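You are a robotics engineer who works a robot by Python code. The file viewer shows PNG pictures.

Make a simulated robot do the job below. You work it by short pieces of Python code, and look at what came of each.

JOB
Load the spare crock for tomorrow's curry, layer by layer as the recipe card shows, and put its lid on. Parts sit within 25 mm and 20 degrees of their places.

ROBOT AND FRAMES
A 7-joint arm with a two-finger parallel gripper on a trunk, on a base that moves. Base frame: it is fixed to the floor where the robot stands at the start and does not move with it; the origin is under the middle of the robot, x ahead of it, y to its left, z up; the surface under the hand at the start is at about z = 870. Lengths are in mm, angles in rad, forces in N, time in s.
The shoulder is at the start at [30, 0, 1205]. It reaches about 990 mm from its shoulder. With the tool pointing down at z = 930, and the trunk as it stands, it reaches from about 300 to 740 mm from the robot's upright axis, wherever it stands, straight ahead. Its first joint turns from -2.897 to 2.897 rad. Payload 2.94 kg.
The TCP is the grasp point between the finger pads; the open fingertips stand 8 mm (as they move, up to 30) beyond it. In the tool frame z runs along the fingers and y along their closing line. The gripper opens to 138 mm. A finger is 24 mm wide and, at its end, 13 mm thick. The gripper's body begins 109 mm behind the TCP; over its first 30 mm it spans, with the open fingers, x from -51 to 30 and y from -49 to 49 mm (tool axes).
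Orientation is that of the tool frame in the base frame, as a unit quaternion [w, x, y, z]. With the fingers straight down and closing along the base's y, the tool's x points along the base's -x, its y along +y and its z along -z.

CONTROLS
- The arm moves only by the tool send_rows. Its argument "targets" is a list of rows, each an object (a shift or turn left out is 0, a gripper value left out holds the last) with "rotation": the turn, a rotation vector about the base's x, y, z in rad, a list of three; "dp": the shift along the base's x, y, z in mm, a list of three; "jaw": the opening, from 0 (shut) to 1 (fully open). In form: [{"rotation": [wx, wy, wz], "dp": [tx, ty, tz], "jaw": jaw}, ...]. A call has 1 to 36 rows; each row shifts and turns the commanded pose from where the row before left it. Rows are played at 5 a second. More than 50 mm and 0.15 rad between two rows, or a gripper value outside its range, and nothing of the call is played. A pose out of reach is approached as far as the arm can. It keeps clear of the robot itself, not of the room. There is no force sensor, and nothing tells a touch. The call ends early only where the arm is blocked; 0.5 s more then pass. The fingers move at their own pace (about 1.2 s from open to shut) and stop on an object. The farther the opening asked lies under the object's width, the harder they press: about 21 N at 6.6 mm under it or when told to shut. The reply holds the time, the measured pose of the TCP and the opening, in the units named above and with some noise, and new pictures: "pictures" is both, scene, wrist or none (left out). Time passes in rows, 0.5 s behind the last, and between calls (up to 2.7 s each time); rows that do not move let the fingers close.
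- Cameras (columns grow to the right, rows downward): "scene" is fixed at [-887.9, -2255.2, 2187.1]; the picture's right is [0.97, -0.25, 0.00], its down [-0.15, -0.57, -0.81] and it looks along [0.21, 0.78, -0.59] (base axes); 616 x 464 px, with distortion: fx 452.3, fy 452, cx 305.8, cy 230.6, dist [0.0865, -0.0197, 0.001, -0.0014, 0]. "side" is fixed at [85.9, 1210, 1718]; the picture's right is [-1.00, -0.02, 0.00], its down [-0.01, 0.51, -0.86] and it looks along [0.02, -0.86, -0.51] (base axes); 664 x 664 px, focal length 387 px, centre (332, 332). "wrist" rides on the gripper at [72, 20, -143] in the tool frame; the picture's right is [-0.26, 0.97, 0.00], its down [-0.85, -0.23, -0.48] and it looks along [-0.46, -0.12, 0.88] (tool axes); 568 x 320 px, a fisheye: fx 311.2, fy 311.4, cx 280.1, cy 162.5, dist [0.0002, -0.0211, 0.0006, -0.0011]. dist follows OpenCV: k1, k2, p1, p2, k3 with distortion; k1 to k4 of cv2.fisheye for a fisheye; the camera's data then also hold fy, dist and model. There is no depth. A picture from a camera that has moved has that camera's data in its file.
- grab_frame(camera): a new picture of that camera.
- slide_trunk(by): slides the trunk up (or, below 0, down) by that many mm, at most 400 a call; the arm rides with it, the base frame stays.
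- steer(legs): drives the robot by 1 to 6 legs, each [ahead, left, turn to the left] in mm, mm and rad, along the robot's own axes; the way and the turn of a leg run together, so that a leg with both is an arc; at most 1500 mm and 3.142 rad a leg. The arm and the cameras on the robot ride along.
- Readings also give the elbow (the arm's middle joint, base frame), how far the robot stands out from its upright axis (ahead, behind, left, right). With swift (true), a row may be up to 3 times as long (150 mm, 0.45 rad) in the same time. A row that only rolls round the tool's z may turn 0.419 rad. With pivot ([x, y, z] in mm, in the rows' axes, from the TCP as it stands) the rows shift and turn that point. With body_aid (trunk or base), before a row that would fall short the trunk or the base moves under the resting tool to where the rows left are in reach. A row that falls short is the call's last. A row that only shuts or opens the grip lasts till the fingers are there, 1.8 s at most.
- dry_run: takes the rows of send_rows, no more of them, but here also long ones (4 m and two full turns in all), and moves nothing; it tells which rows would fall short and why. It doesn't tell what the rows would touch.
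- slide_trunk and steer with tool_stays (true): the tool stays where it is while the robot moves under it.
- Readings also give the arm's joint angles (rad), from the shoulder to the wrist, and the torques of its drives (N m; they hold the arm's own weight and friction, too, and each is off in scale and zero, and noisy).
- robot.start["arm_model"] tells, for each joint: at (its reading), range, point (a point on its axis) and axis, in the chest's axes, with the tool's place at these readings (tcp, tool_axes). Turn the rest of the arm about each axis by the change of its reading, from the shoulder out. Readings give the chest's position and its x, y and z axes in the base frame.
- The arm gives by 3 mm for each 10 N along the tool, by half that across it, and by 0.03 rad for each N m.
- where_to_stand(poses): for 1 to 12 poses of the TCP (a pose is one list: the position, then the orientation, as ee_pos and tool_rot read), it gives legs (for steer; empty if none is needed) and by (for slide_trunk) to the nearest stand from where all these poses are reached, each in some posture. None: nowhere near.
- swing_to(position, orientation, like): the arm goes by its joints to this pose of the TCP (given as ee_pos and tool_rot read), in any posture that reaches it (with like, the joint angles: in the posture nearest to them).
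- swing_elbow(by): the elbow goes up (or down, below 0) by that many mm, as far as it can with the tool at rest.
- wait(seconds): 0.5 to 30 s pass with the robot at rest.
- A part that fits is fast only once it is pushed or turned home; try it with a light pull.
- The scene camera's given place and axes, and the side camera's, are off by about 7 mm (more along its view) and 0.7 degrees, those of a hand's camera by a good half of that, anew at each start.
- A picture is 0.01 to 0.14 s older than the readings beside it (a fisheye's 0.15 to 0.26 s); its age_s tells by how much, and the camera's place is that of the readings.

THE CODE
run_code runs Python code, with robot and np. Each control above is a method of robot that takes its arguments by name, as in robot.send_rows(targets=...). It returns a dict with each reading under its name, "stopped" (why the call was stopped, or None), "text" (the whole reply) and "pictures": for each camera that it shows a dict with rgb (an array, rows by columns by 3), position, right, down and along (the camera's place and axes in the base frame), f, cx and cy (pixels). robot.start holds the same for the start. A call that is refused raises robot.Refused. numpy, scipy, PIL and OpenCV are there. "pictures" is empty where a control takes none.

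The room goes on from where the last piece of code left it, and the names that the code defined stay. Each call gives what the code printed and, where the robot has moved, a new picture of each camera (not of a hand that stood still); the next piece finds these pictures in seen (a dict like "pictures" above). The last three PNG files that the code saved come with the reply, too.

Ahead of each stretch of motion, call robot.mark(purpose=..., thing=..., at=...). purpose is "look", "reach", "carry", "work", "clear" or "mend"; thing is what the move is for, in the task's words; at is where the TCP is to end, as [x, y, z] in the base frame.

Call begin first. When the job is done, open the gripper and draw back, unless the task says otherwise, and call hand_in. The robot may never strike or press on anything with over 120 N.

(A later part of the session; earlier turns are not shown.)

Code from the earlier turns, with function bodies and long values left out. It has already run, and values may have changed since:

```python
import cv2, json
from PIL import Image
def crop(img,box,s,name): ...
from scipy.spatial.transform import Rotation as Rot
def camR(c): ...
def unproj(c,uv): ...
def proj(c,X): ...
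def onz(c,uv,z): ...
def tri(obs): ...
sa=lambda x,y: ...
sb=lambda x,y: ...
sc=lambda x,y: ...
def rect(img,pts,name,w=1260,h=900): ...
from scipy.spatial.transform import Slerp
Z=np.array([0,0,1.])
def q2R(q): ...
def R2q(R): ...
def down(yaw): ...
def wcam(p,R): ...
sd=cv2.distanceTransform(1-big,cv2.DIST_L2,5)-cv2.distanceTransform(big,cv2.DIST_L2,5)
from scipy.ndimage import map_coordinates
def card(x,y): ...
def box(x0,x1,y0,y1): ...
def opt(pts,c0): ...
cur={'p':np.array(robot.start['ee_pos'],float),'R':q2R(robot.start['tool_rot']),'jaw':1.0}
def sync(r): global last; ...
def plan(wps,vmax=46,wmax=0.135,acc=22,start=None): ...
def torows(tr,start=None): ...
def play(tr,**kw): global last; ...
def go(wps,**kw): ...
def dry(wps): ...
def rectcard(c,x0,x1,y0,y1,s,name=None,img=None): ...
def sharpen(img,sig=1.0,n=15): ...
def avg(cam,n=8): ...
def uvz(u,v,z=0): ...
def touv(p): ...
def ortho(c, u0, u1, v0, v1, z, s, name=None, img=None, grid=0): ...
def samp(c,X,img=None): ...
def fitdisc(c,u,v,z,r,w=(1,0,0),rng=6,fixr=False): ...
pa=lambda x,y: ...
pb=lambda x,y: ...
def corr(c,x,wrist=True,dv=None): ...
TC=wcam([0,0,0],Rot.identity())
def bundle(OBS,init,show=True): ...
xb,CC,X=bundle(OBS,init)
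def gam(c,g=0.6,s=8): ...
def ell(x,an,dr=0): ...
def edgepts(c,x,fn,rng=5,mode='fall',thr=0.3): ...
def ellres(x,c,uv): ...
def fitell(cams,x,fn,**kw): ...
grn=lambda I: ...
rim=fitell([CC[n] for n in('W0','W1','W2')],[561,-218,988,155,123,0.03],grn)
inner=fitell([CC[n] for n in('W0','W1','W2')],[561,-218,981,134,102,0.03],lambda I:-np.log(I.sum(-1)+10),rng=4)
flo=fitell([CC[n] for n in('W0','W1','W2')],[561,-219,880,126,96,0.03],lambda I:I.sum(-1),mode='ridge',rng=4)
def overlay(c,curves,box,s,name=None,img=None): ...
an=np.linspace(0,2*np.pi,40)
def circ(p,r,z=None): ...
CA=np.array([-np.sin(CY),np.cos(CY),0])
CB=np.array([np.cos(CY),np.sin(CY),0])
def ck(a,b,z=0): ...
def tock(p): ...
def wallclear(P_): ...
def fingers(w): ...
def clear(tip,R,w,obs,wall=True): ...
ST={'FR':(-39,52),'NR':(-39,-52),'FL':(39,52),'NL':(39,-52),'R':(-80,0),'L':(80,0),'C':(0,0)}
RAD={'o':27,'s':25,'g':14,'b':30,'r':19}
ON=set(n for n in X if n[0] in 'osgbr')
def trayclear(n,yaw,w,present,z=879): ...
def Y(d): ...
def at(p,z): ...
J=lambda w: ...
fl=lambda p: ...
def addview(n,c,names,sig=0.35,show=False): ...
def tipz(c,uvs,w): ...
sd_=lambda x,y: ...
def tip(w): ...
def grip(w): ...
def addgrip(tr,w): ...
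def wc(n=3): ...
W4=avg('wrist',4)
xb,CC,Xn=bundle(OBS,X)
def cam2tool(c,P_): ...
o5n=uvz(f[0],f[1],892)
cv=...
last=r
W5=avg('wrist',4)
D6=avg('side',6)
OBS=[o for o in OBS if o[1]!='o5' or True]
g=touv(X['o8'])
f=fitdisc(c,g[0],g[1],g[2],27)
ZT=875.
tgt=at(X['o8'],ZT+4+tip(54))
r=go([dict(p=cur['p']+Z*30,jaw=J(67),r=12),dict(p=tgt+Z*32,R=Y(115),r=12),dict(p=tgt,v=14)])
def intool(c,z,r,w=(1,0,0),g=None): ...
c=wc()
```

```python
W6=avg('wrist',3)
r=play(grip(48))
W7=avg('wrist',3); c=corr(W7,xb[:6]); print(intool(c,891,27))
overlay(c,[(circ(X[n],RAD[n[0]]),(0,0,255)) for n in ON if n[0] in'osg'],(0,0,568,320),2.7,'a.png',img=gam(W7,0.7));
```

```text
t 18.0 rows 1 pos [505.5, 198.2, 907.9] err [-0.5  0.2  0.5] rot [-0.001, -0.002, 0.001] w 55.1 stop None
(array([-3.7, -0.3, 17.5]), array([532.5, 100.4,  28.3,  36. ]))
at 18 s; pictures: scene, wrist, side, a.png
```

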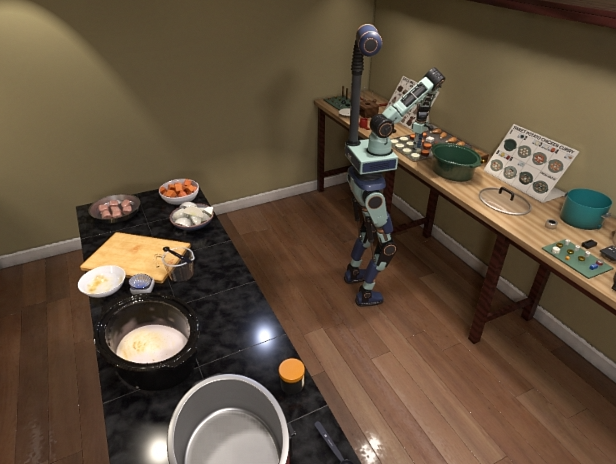

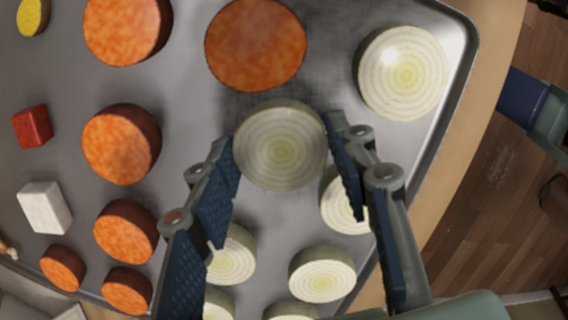

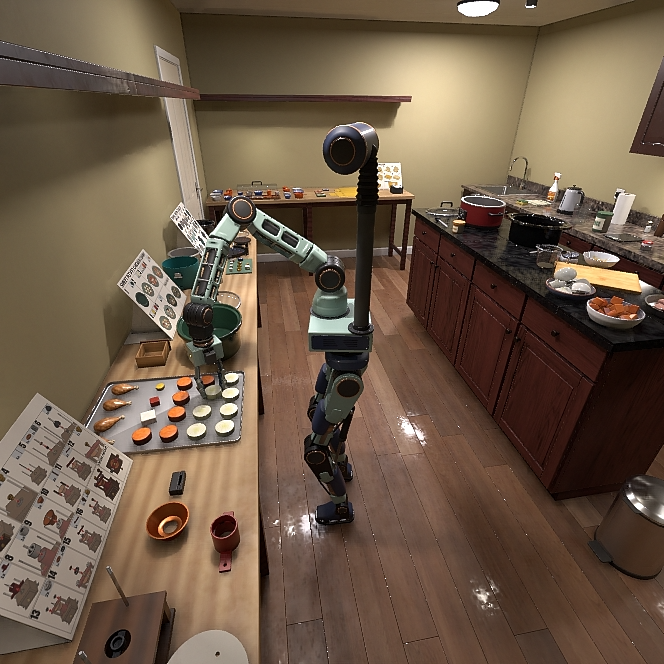

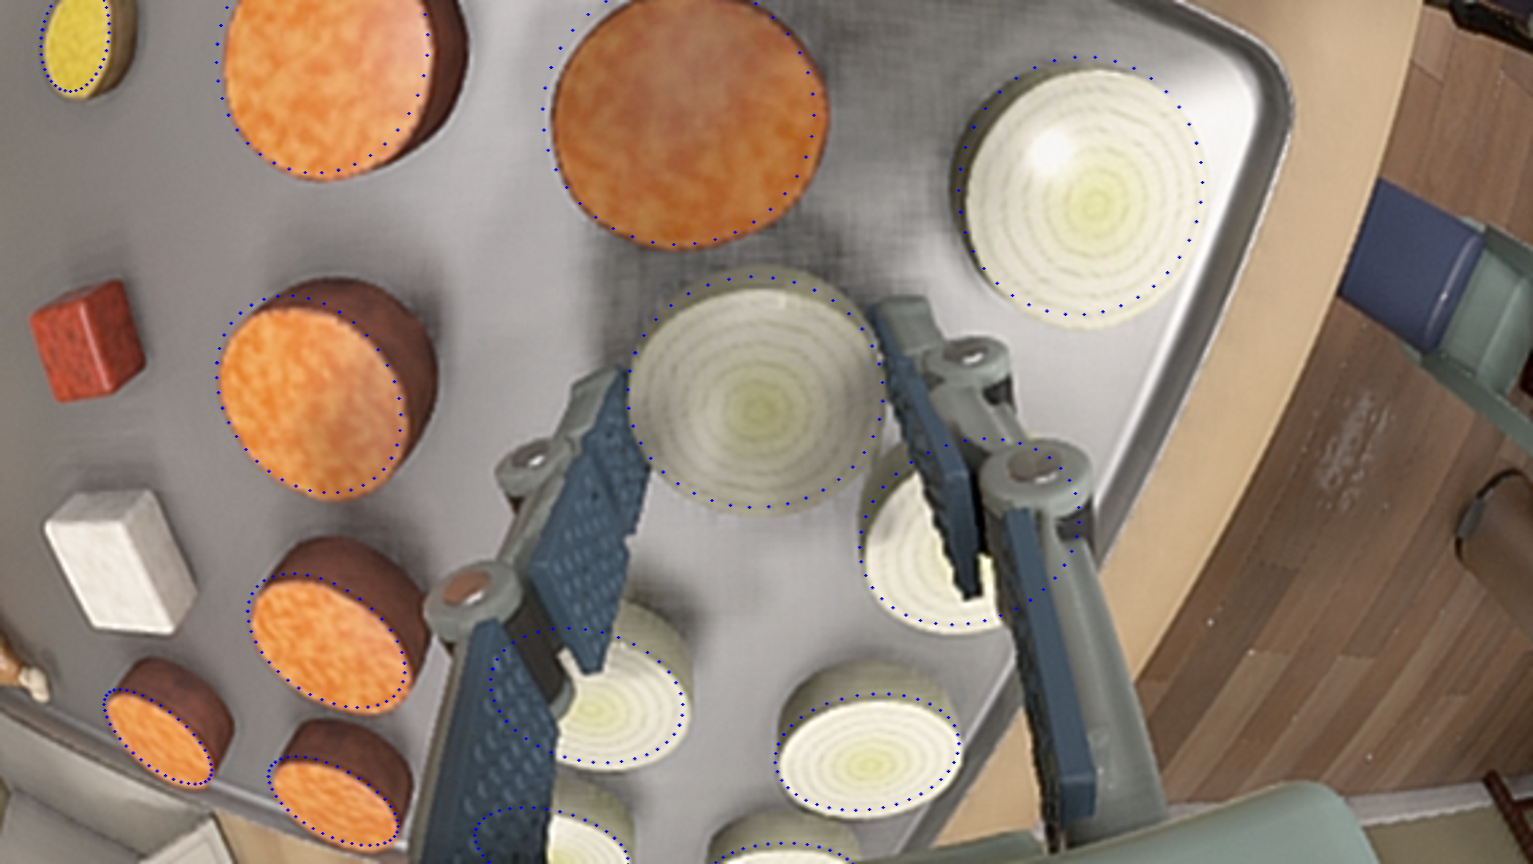

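```python
addview('W7',W7,['o1','o3','o6','s2','s3','s4','s5','s6'],show=True)
xb,CC,Xn=bundle(OBS,X); X.update(Xn); t=corr(TC,xb[:6])
def crockdist(P_):
    """distance of points to the crock's wall/rim (conservative), handles included"""
    q=tock(P_); tt=np.clip((q[:,2]-880)/100,0,1); a=124+10.5*tt; b=95.3+9.7*tt
    def sde(a,b):
        f=np.maximum(np.hypot(q[:,0]/a,q[:,1]/b),1e-6); g=np.maximum(np.hypot(q[:,0]/a**2,q[:,1]/b**2)/f,1e-6); return (f-1)/g
    h=np.maximum(-sde(a,b),sde(176.,125.))
    return np.where(q[:,2]>989,np.hypot(np.maximum(h,0),q[:,2]-989),h)
def pathclear(tr,held=None,start=None):
    st=start or cur; m=(999,None); pr=(st['p'],st['R'],st['jaw'])
    for k,s in enumerate(tr):
        for f in(.25,.5,.75,1):
            p=pr[0]+(s[0]-pr[0])*f; w=s[2]*138+(6 if held is not None else 0)
            pts=fingers(w)+[0,0,tip(w)]
            pts=np.r_[pts,[[x,y,-109] for x in(-51,0,30) for y in(-49,0,49)],[[x,y,-125] for x in(55,95) for y in(0,40)]]
            if held is not None: pts=np.r_[pts,held]
            d=crockdist(p+s[1].apply(pts)).min()
            if d<m[0]: m=(round(float(d),1),k)
        pr=s
    return m
def disc_pts(r,zb,off=(0,0)): return np.c_[off[0]+r*np.cos(an),off[1]+r*np.sin(an),np.full(40,zb)]
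def carry_path(tgt,R,over=1062,slow=13):
    p=cur['p']; q=tock(p); e=tock(tgt); f=(q[0]-150)/(q[0]-e[0]); mid=at(p+(tgt-p)*f,over)
    Rm=Slerp([0,1],Rot.concatenate([cur['R'],R]))(min(f+0.25,0.85))
    return plan([dict(p=p+Z*55,r=35),dict(p=mid,R=Rm,r=70),dict(p=at(tgt,over-(25 if e[0]<0 else 8)),R=R,r=55),dict(p=tgt+Z*22),dict(p=tgt,v=slow)])
ZF=880.4
R=Y(90); off=np.array([-2.,0,0])
tgt=ck(-80,0,cur['p'][2]+ZF-ZT+0.5)-R.apply(off)
tr=carry_path(tgt,R); print(len(tr),pathclear(tr,disc_pts(27.5,33)))
```

```text
o1 [476.8  38.2  27.3  55. ] [-3.2  2.1]
o3 [475.4 205.4  27.6  71. ] [-2.6  3.7]
o6 [558.9 199.   27.6  39. ] [-1.8  2.9]
s2 [633.7  40.2  24.6  46. ] [-2.   1.8]
s3 [634.2 118.   24.8  68. ] [-1.5  2. ]
s4 [635.4 196.2  25.   69. ] [-1.3  2.7]
s5 [644.6 279.4  25.   61. ] [-0.9  3.5]
s6 [720.5 276.7  25.1  62. ] [-0.6  3.2]
cost 40.497384243181116 291
wrist [-0.7 -2.6  0.2] [0.0046, -0.0036, 0.0073] [0.4 0.7 1.2] side [-0.7 -1.9 -2.1] [-0.0043, -0.0002, 0.0042] pads [ 11.6   7.1 -26.9 -66.4]
pad res [-0.3  0.1 -0.9 -0.4 -0.5 -0.2 -0.4 -0.7  0.1 -0.9  0.8  1.6 -1.6  0.6
 -1.   2.   2.1 -0.1  1.9  2.  -3.4  2.1]
g [717.1  36.8 885.5] [1.2 0.6 1.8]
o1 [479.   36.7 892.4] [0.6 0.5 1.5]
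o2 [476.  121.4 892.2] [0.5 0.5 1.6]
o3 [477.4 201.9 892.3] [0.6 0.7 1.5]
o4 [484.8 277.3 892.2] [0.6 0.8 1.5]
o5 [555.6 117.8 892.2] [0.6 0.5 1.5]
o6 [559.9 196.2 892.2] [0.6 0.7 1.5]
o7 [565.8 279.2 892.2] [0.7 0.8 1.5]
s1 [560.8  41.9 895.8] [0.6 0.5 1.6]
s2 [634.7  38.9 895.8] [0.7 0.5 1.6]
s3 [634.8 116.2 895.8] [0.7 0.6 1.6]
s4 [635.8 193.8 895.8] [0.7 0.7 1.6]
s5 [644.8 276.  895.8] [0.8 1.  1.6]
s6 [720.1 273.6 895.8] [0.9 1.  1.6]
16 (7.5, 4)
at 18 s; pictures: none, as the robot has not moved
```

```python
def carry_path(tgt,R,over=1058,slow=13,lift=70):
    p=cur['p']; q=tock(p); e=tock(tgt); f=(q[0]-195)/(q[0]-e[0]); mid=at(p+(tgt-p)*f,over)
    Rm=Slerp([0,1],Rot.concatenate([cur['R'],R]))(min(f+0.2,0.85))
    return plan([dict(p=p+Z*lift,r=45),dict(p=mid,R=Rm,r=60),dict(p=at(tgt,over-(15 if e[0]<0 else 0)),R=R,r=60),dict(p=tgt+Z*22),dict(p=tgt,v=slow)])
ZT=875.7; ZF=880.6
tgt=ck(-80,0,cur['p'][2]+ZF-ZT+0.5)-R.apply(off)
tr=carry_path(tgt,R); pc=pathclear(tr,disc_pts(27.5,33)); print(len(tr),pc,pathclear(tr[:9],disc_pts(27.5,33)))
assert pc[0]>9
robot.mark(purpose='carry',thing='onion slice',at=fl(tgt))
r=play(tr); print(r['joint torques'],r['joint angles'])
W8=avg('wrist',3); c=corr(W8,xb[:6]); print(intool(c,cur['p'][2]-16,27))
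overlay(c,[(ell(x,an),(255,0,0)) for x in(rim,inner,flo)],(0,0,568,320),2.7,'a.png',img=gam(W8,0.7));
```

```text
17 (12.9, 16) (21.2, 5)
t 21.7 rows 17 pos [612.4, -186.4, 911.2] err [ 1.2 -0.6 -1.6] rot [0.002, 0.006, -0.001] w 55.1 stop None
[-0.17, -16.81, 4.33, -3.76, -0.1, -0.21, -0.01] [0.716, 0.881, 0.67, 1.742, -0.737, 0.794, -1.485]
(array([-0.7,  0.2, 15.1]), array([ 564.4, -299.4,   27.1,   60. ]))
at 22 s; pictures: scene, wrist, side, a.png
```

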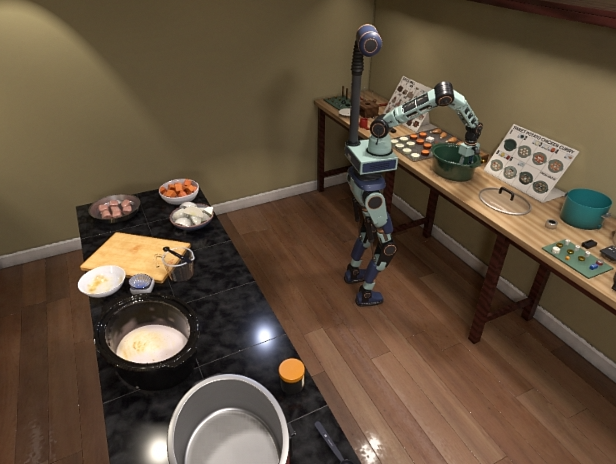

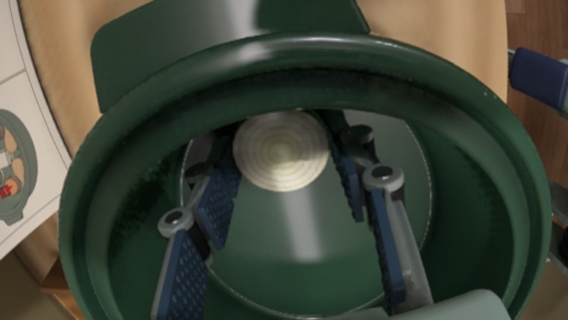

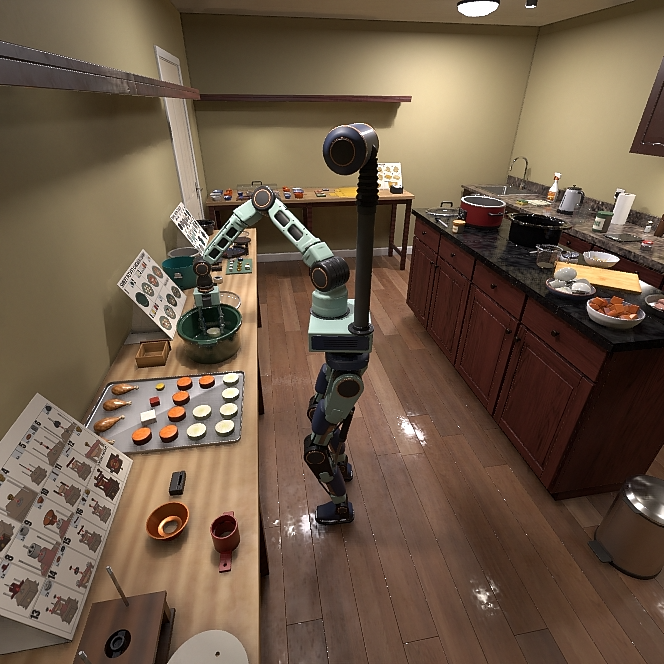

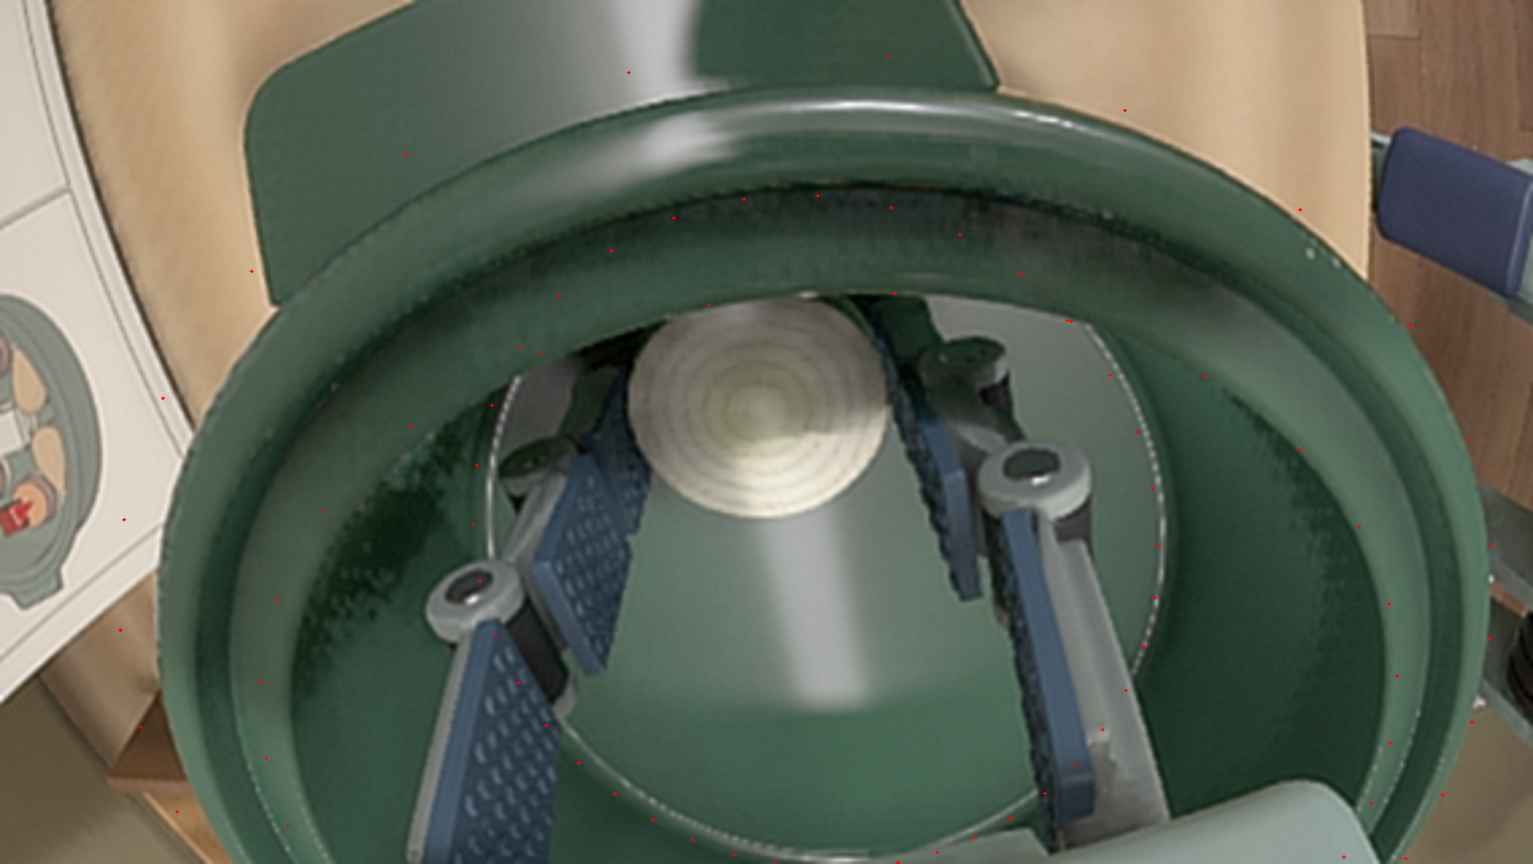

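```python
robot.mark(purpose='clear',thing='onion slice',at=fl(at(cur['p'],1040)))
r=play(grip(63)); print(r['joint torques'])
W9=avg('wrist',3); c=corr(W9,xb[:6]); print(intool(c,cur['p'][2]-16,27))
Image.fromarray(np.hstack([overlay(c,[],(215,85,345,205),4,img=gam(w,0.8)) for w in(W7,W8,W9)])).save('a.png')
```

```text
t 22.3 rows 1 pos [612.9, -185.8, 911.3] err [ 1.7 -0.  -1.5] rot [0.001, 0.004, -0.001] w 62.6 stop None
[0.92, -17.25, 4.72, -4.16, 0.07, 0.09, -0.06]
(array([-1.1,  0.1, 14.6]), array([ 564.6, -299.4,   27. ,   50. ]))
at 22 s; pictures: scene, wrist, side, a.png
```

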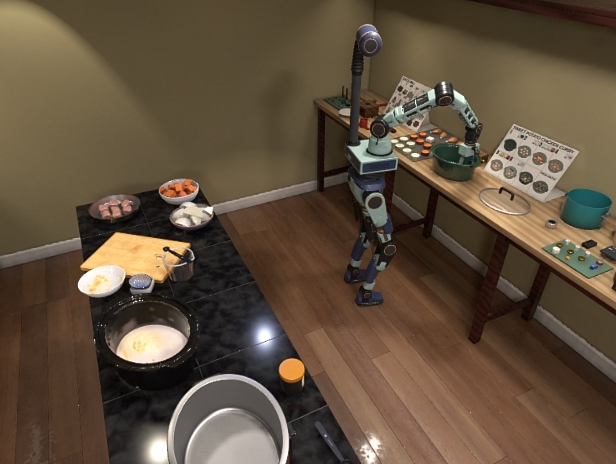

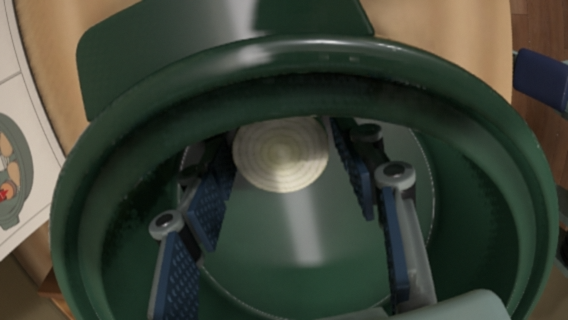

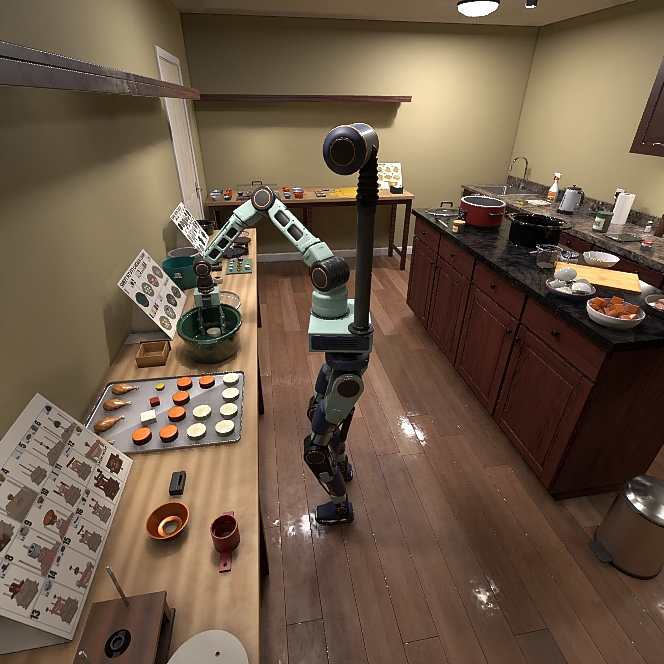

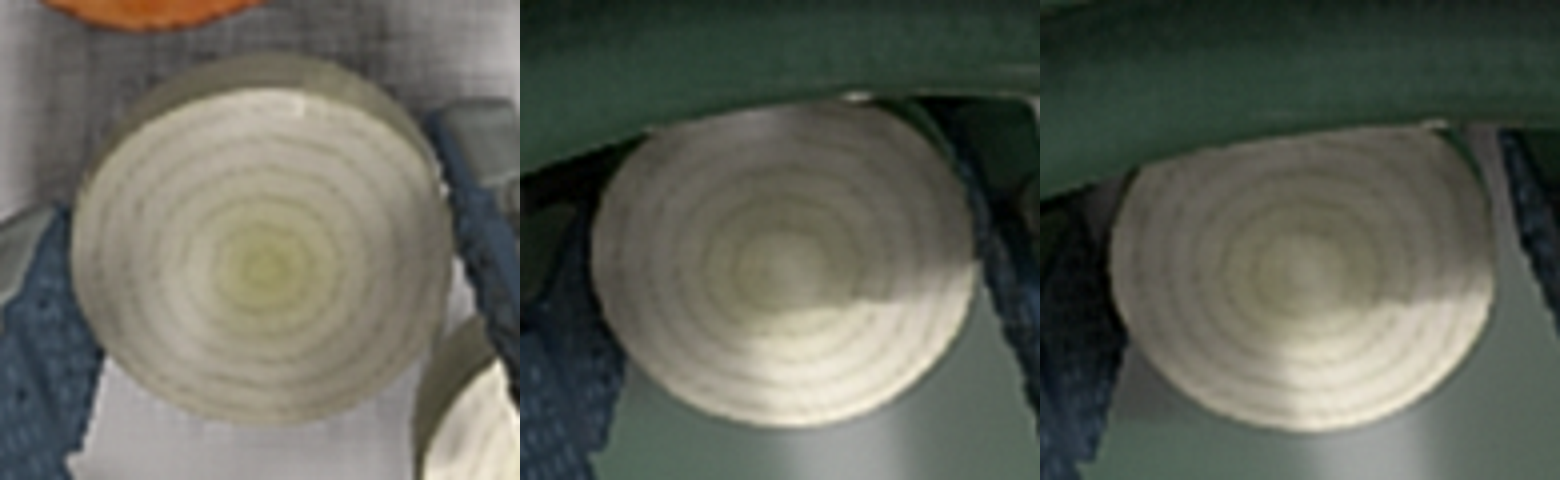

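```python
def rise_path(z=1045): 
    p=cur['p']; e=tock(p)
    return plan([dict(p=p+Z*45,r=20),dict(p=at(p-CA*e[0]*0.12*(e[0]<0)-CB*e[1]*0.1,z))])
r=play(rise_path())
PL={'R':[]}
W10=avg('wrist',3)
Image.fromarray(np.hstack([ortho(CC['W7'],420,540,-30,90,z,6,grid=10,img=gam(W7,0.9)) for z in (876,885)])).save('a.png')
c=corr(W9,xb[:6])
overlay(c,[(ell(x,np.linspace(0,6.28,120)),(255,0,0)) for x in(rim,inner,flo)],(0,0,568,320),2.7,'b.png',img=gam(W9,0.7));
```

```text
t 23.7 rows 5 pos [609.2, -175.7, 1045.7] err [0.3 0.5 0.7] rot [-0.0, 0.003, -0.001] w 62.6 stop None
at 24 s; pictures: scene, wrist, side, a.png, b.png
```

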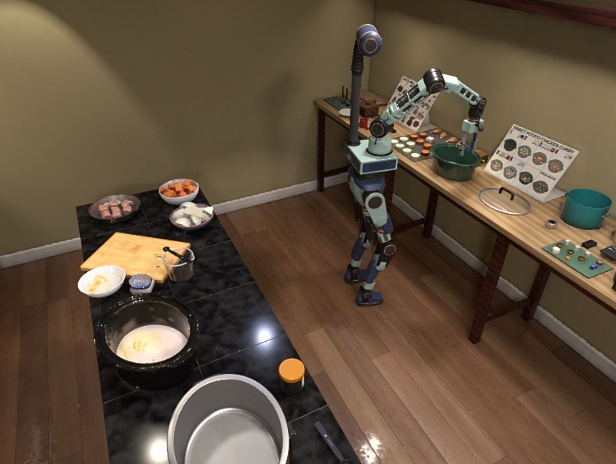

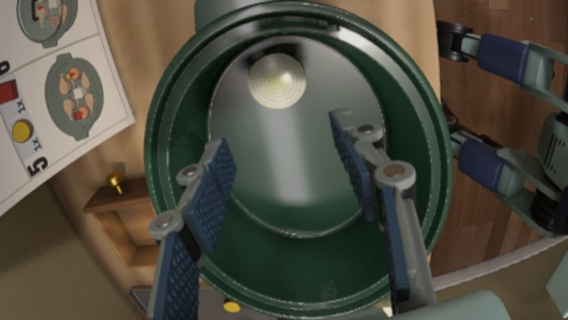

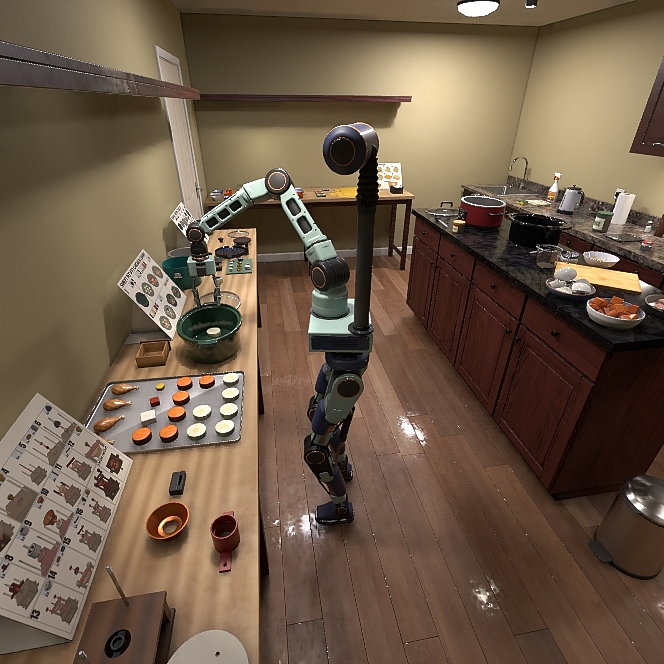

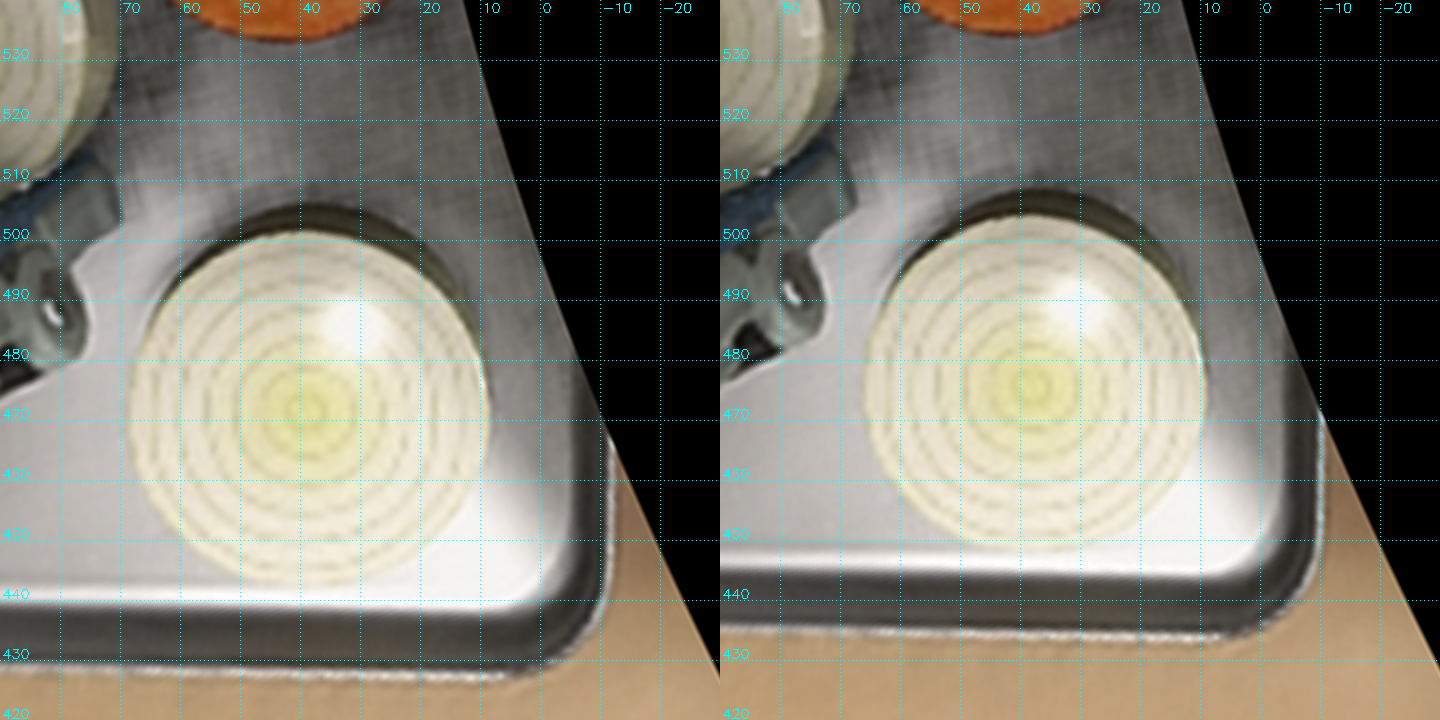

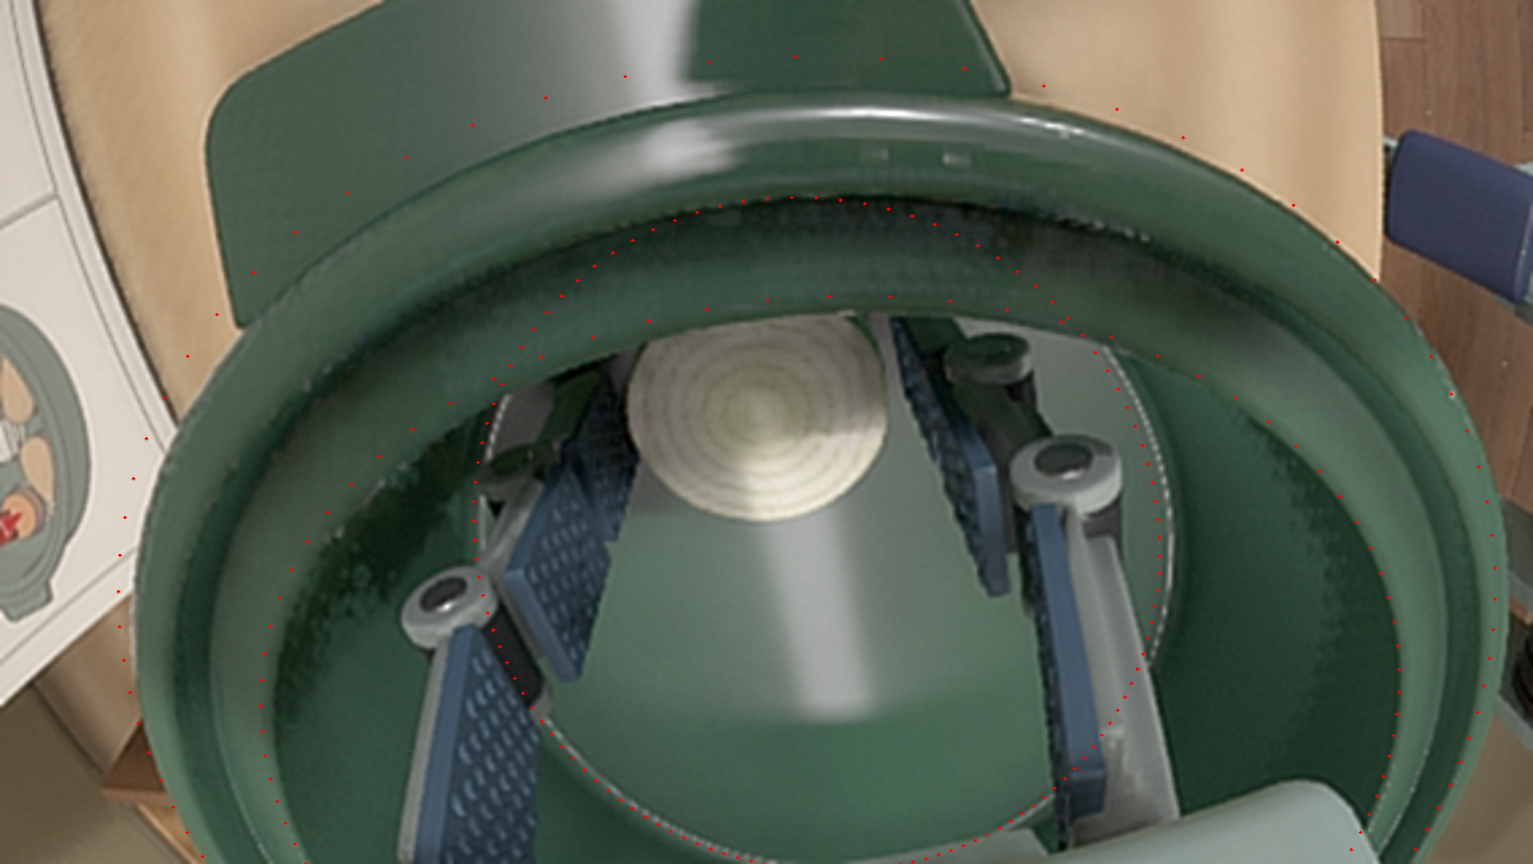

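```python
ZF=881.
def rings(c,p,z,rng=6):
    q=touv(p); rr=np.arange(3,25,0.35); aa=np.linspace(0,2*np.pi,48,endpoint=False)
    g=cv2.cvtColor(c['rgb'],cv2.COLOR_RGB2GRAY).astype(np.float32); hp=np.clip((g-cv2.GaussianBlur(g,(0,0),2))/(cv2.GaussianBlur(g,(0,0),2)+10),-.04,.04)
    def sc_(u,v):
        uv=proj(c,uvz(u+np.outer(np.cos(aa),rr).ravel(),v+np.outer(np.sin(aa),rr).ravel(),np.full(48*len(rr),z)))
        return map_coordinates(hp,[uv[:,1],uv[:,0]],order=1).reshape(48,-1).mean(0).std()
    b=max((sc_(q[0]+i,q[1]+j),q[0]+i,q[1]+j) for i in np.arange(-rng,rng+.1,.75) for j in np.arange(-rng,rng+.1,.75))
    b=max((sc_(b[1]+i,b[2]+j),b[1]+i,b[2]+j) for i in np.arange(-.6,.61,.2) for j in np.arange(-.6,.61,.2))
    return uvz(b[1],b[2],z),round(b[0]*1000,1)
def reach_path(tgt,R,w,over=1045,slow=14,hover=30):
    p=cur['p']; q=tock(p); e=tock(tgt); f=(200-q[0])/(e[0]-q[0]); mid=at(p+(tgt-p)*f,over)
    Rm=Slerp([0,1],Rot.concatenate([cur['R'],R]))(min(f+0.1,0.9))
    return plan([dict(p=mid,R=Rm,jaw=J(w) if abs(w-cur['jaw']*138)>3.2 else cur['jaw'],r=50),dict(p=tgt+Z*85,R=R,r=45),dict(p=tgt+Z*hover),dict(p=tgt,v=slow)])
TOP={'o':16,'s':20}
def pick(n,yaw,w,wg,thing,dz=4,wobj=55):
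    tgt=at(X[n],ZT+dz+tip(wobj)); tr=reach_path(tgt,Y(yaw),w); pc=pathclear(tr); print('clear',pc,'tray',round(trayclear(n,yaw,tr[-1][2]*138,ON),1)); assert pc[0]>8
    robot.mark(purpose='reach',thing=thing,at=fl(tgt))
    r=play(addgrip(tr,wg)); ON.discard(n)
    W=avg('wrist',3); W['c']=corr(W,xb[:6]); W['zp']=cur['p'][2]; return W
def held_onion(W):
    p,s=rings(W['c'],cur['p'],ZT+16); o=cam2tool(W['c'],p); print('in hand',o,s,'cam-based hand error',cur['R'].inv().apply(p-cur['p'])-o); return o
c=corr(W9,xb[:6]); p,s=rings(c,ck(-80,0),ZF+16); print(tock(p),s); PL={'R':p}
p,s=rings(corr(W10,xb[:6]),ck(-80,0),ZF+16); print(tock(p),s)
X['o1']=uvz(478.5,37.3,892)
WP=pick('o1',40,66,48,'onion slice',dz=5.5); off=held_onion(WP)
```

```text
[-81.3   0.7 897. ] 13.2
[-80.2   0.7 897. ] 9.0
clear (13.7, 7) tray -0.1
t 27.1 rows 14 pos [462.6, 129.4, 911.1] err [0.3 0.6 1.6] rot [0.002, 0.001, -0.001] w 55.3 stop None
in hand [-0.3  0.  19. ] 14.1 cam-based hand error [ 1.5  0.1 -1.3]
at 27 s; pictures: scene, wrist, side
```

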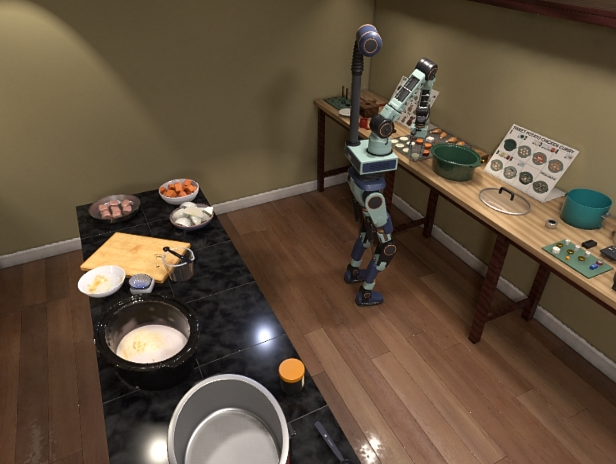

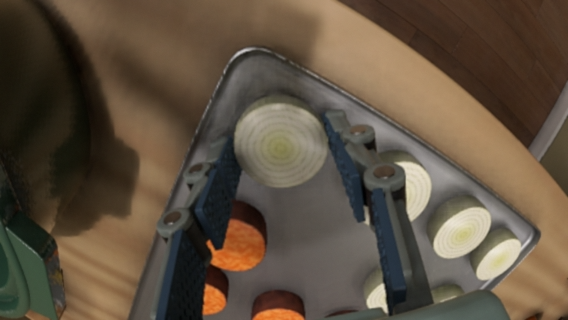

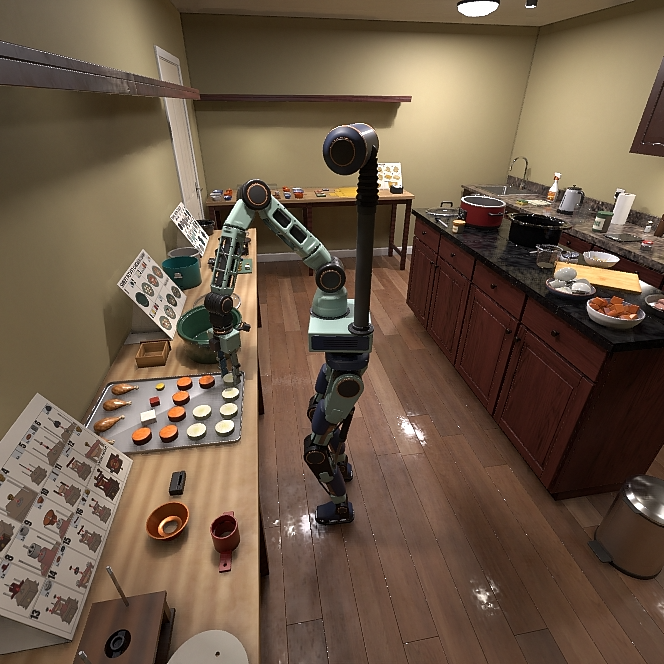

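```python
def place(ab,yaw,zb,off,hb,thing,wrel,rad,minc=4,obs=(),over=1058):
    """hb: distance from TCP down to the part's underside"""
    R=Y(yaw); tgt=ck(ab[0],ab[1],zb+hb+0.4)-R.apply([off[0],off[1],0])
    tr=carry_path(tgt,R,over=over); pc=pathclear(tr,disc_pts(rad,hb,off[:2])); pc2=pathclear(tr[:-7],disc_pts(rad,hb,off[:2]))
    fc=clear(tgt-Z*tip(wrel),R,wrel,obs); print('clear',pc,pc2,'fingers',round(fc,1)); assert pc[0]>minc and fc>2
    robot.mark(purpose='carry',thing=thing,at=fl(tgt))
    r=play(tr); assert r['grip_width']>cur['jaw']*138+2
    return r
def release(wrel,thing,z=1045):
    g=grip(wrel); st=dict(p=cur['p'],R=cur['R'],jaw=J(wrel)); p=cur['p']; e=tock(p)
    tr=g+plan([dict(p=p+Z*8,v=8,r=0),dict(p=p+Z*45,r=20),dict(p=at(p-CA*e[0]*0.12*(e[0]<0)-CB*e[1]*0.1,z))],start=st)
    robot.mark(purpose='clear',thing=thing,at=fl(tr[-1][0]))
    r=play(tr); W=avg('wrist',3); W['c']=corr(W,xb[:6]); return W
def showck(W,z,marks=(),name='a.png'):
    c=W['c']; s=4; u0,u1,v0,v1=440,680,-370,-70
    o=ortho(c,u0,u1,v0,v1,z,s,img=gam(W,0.75))
    for P_,col in marks:
        for q in touv(P_): cv2.circle(o,(int((v1-q[1])*s),int((u1-q[0])*s)),1,col,-1)
    Image.fromarray(o).save(name)
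place(ST['L'],90,ZF,off,34.6,'onion slice',63,27.5)
WR=release(63,'onion slice')
for k in('R','L'):
    p,s=rings(WR['c'],ck(*ST[k]),ZF+16); print(k,tock(p),s)
showck(WR,ZF+16,[(circ(ck(*ST[k]),27),(0,0,255)) for k in ST])
```

```text
clear (14.9, 13) (19.0, 4) fingers 11.9
t 30.2 rows 14 pos [574.1, -28.4, 916.1] err [0.7 0.2 0.1] rot [-0.0, -0.0, -0.001] w 55.3 stop None
t 32.3 rows 7 pos [573.6, -27.1, 1045.6] err [0.2 1.5 0.6] rot [-0.0, -0.0, -0.002] w 62.9 stop None
R [-73.7   6.9 897. ] 0.0
L [ 80.4  -1.1 897. ] 10.8
at 32 s; pictures: scene, wrist, side, a.png
```

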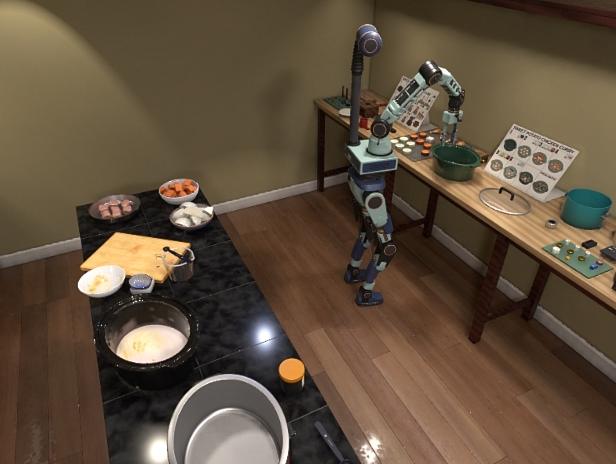

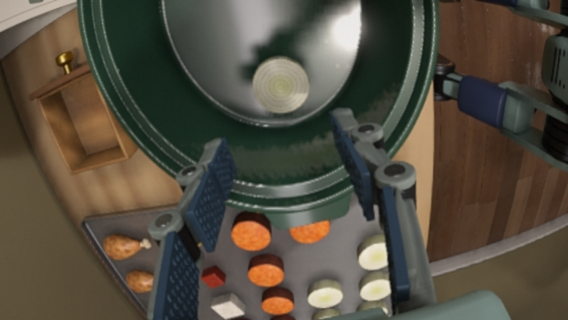

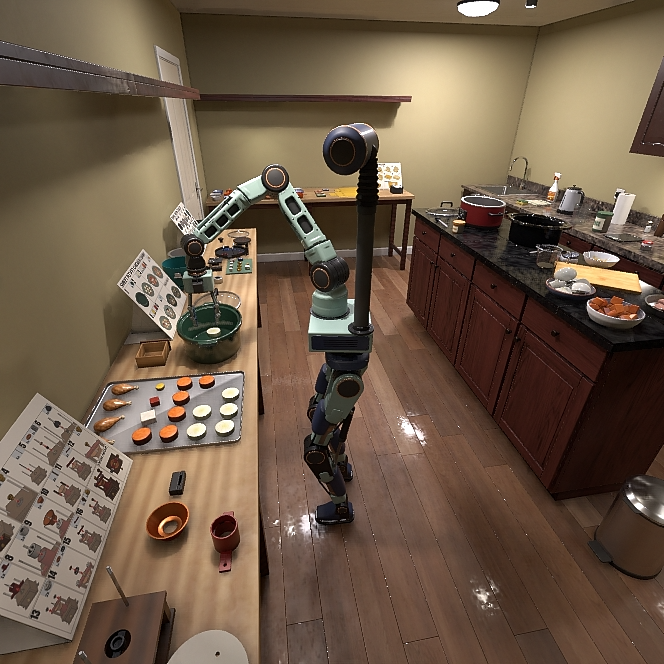

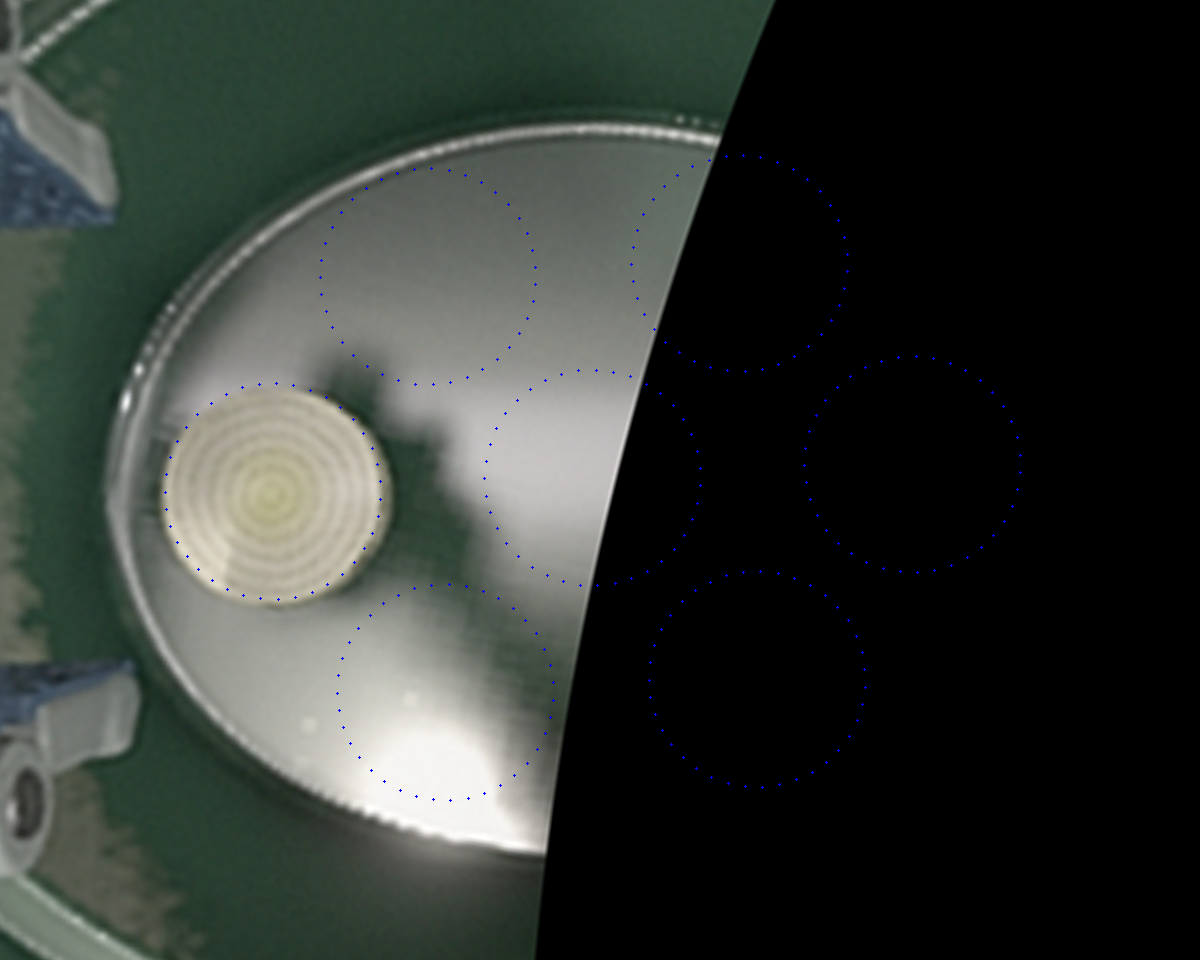

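```python
PL['L']=rings(WR['c'],ck(*ST['L']),ZF+16)[0]
for n in('o2','o3','o4'): print(n,touv(rings(WP['c'],X[n],892)[0]),touv(X[n]))
WP=pick('o4',43,66.5,48,'onion slice',dz=5); off=held_onion(WP)
assert 53<last['grip_width']<57
place(ST['C'],45,ZF,off,off[2]+16-0.3,'onion slice',63,27.5,obs=[(p,27.5) for p in PL.values()])
WR=release(63,'onion slice')
for k in('R','L','C'):
    p,s=rings(WR['c'],ck(*ST[k]),ZF+16); print(k,tock(p),s)
showck(WR,ZF+16,[(circ(ck(*ST[k]),27),(0,0,255)) for k in ST])
```

```text
o2 [471.3 121.4 892. ] [476.  121.4 892.2]
o3 [476.1 201.4 892. ] [477.4 201.9 892.3]
o4 [483.  275.8 892. ] [484.8 277.3 892.2]
clear (26.6, 3) tray 0.9
t 36.2 rows 16 pos [419.9, 365.5, 908.4] err [-2.4 -0.1 -0.6] rot [0.003, 0.004, -0.004] w 55.3 stop None
in hand [-2.2 -0.2 18.2] 14.2 cam-based hand error [ 0.6  1.5 -0.9]
clear (28.1, 11) (28.1, 11) fingers 17.5
t 40.5 rows 19 pos [591.0, -106.9, 915.0] err [ 0.2  0.9 -0.3] rot [0.002, 0.005, 0.001] w 55.3 stop None
t 42.6 rows 7 pos [590.7, -104.2, 1045.1] err [-0.2  3.4  0.1] rot [-0.0, 0.004, 0.001] w 63.0 stop None
R [-81.1   2.6 897. ] 11.3
L [ 78.   -0.1 897. ] 12.2
C [  1.1  -0.2 897. ] 11.3
at 43 s; pictures: scene, wrist, side, a.png
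```

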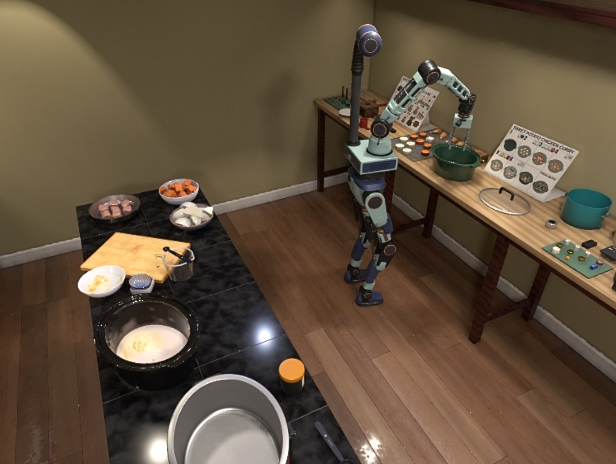

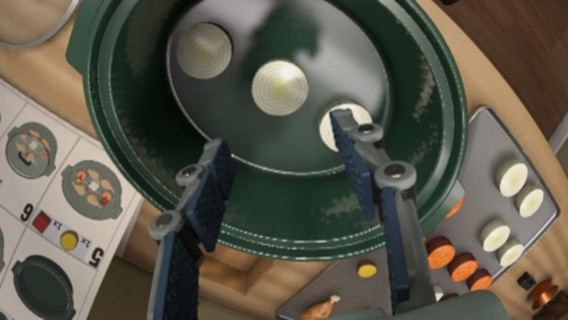

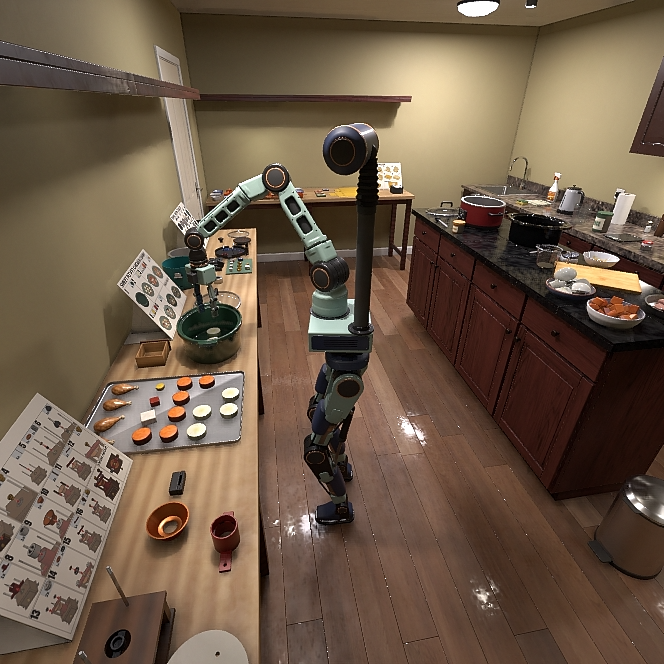

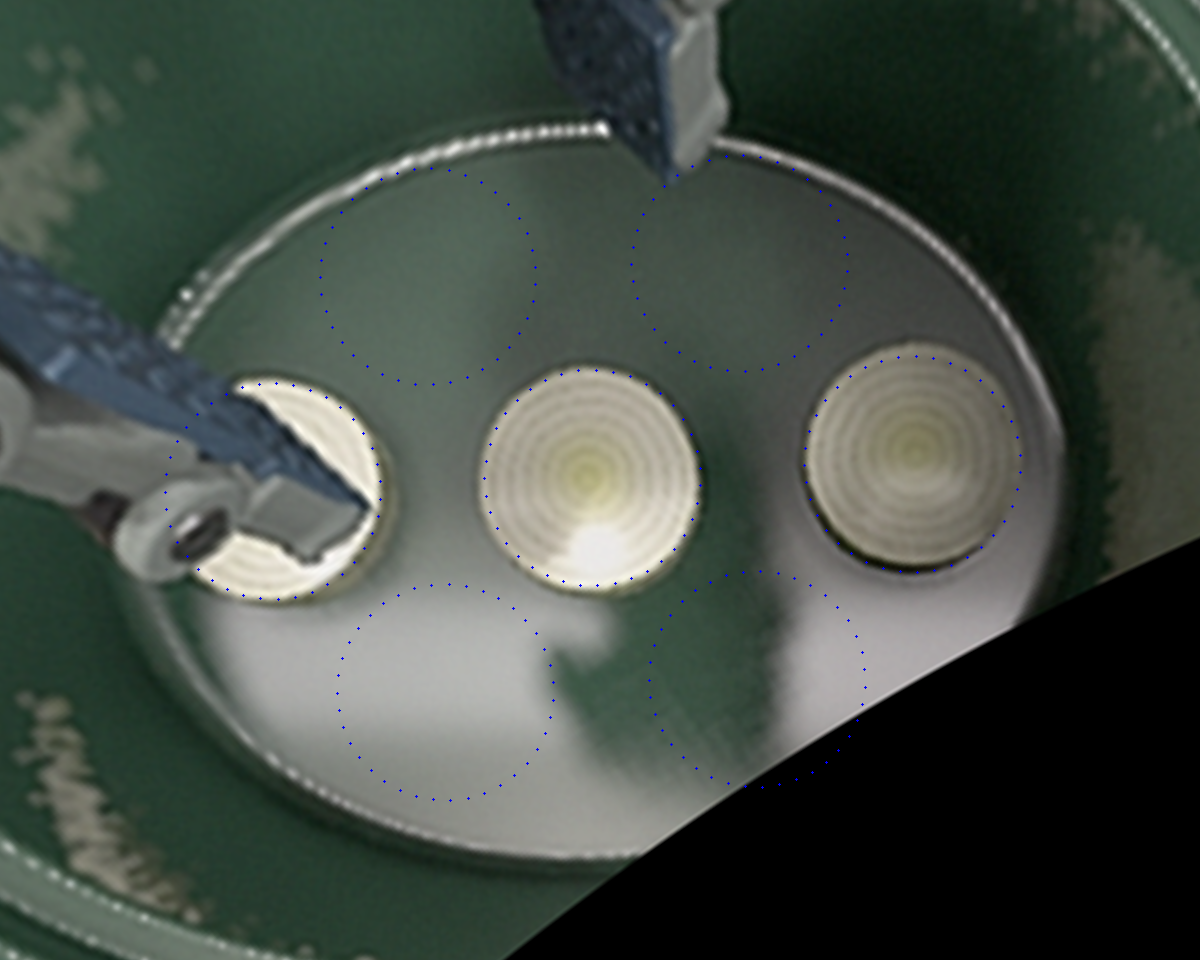

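```python
PL['C']=rings(WR['c'],ck(*ST['C']),ZF+16)[0]
def traycheck(names,Ws=(),save=True):
    Dn=corr(avg('side',5),xb[6:12])
    for n in names:
        q=touv(X[n]); w=(1,0,0) if n[0]=='o' else (1,0,-1)
        print(n,q,'side',np.array(fitdisc(Dn,q[0],q[1],q[2],RAD[n[0]],w=w,rng=5))-[q[0],q[1],0,0],*[np.array(fitdisc(W['c'],q[0],q[1],q[2],RAD[n[0]],w=w,rng=5))-[q[0],q[1],0,0] for W in Ws if map_coordinates(sd,(proj(W['c'],X[n])[0][::-1]+300)[:,None],order=1,mode='nearest')[0]>-8])
    if save: overlay(Dn,[(circ(X[n],RAD[n[0]]),(0,0,255)) for n in names],(90,365,250,455),8,'b.png')
traycheck(['o2','o3','o6','o7'],[WP])
overlay(WP['c'],[(circ(X[n],RAD[n[0]]),(0,0,255)) for n in ON if n[0] in'osg'],(0,0,568,320),2.7,'a.png',img=gam(WP,0.8));
```

```text
o2 [476.  121.4 892.2] side [ 0.1  0.3 27.7 56. ] [ 0.6  1.7 26.7 49. ]
o3 [477.4 201.9 892.3] side [ 0.   0.3 27.6 48. ] [ 0.2  1.5 26.9 72. ]
o6 [559.9 196.2 892.2] side [-0.4  0.2 27.5 57. ] [ 0.1  1.  27.2 71. ]
o7 [565.8 279.2 892.2] side [ 0.1 -0.3 27.3 52. ] [ 0.4  0.6 27.2 38. ]
at 43 s; pictures: b.png, a.png
```

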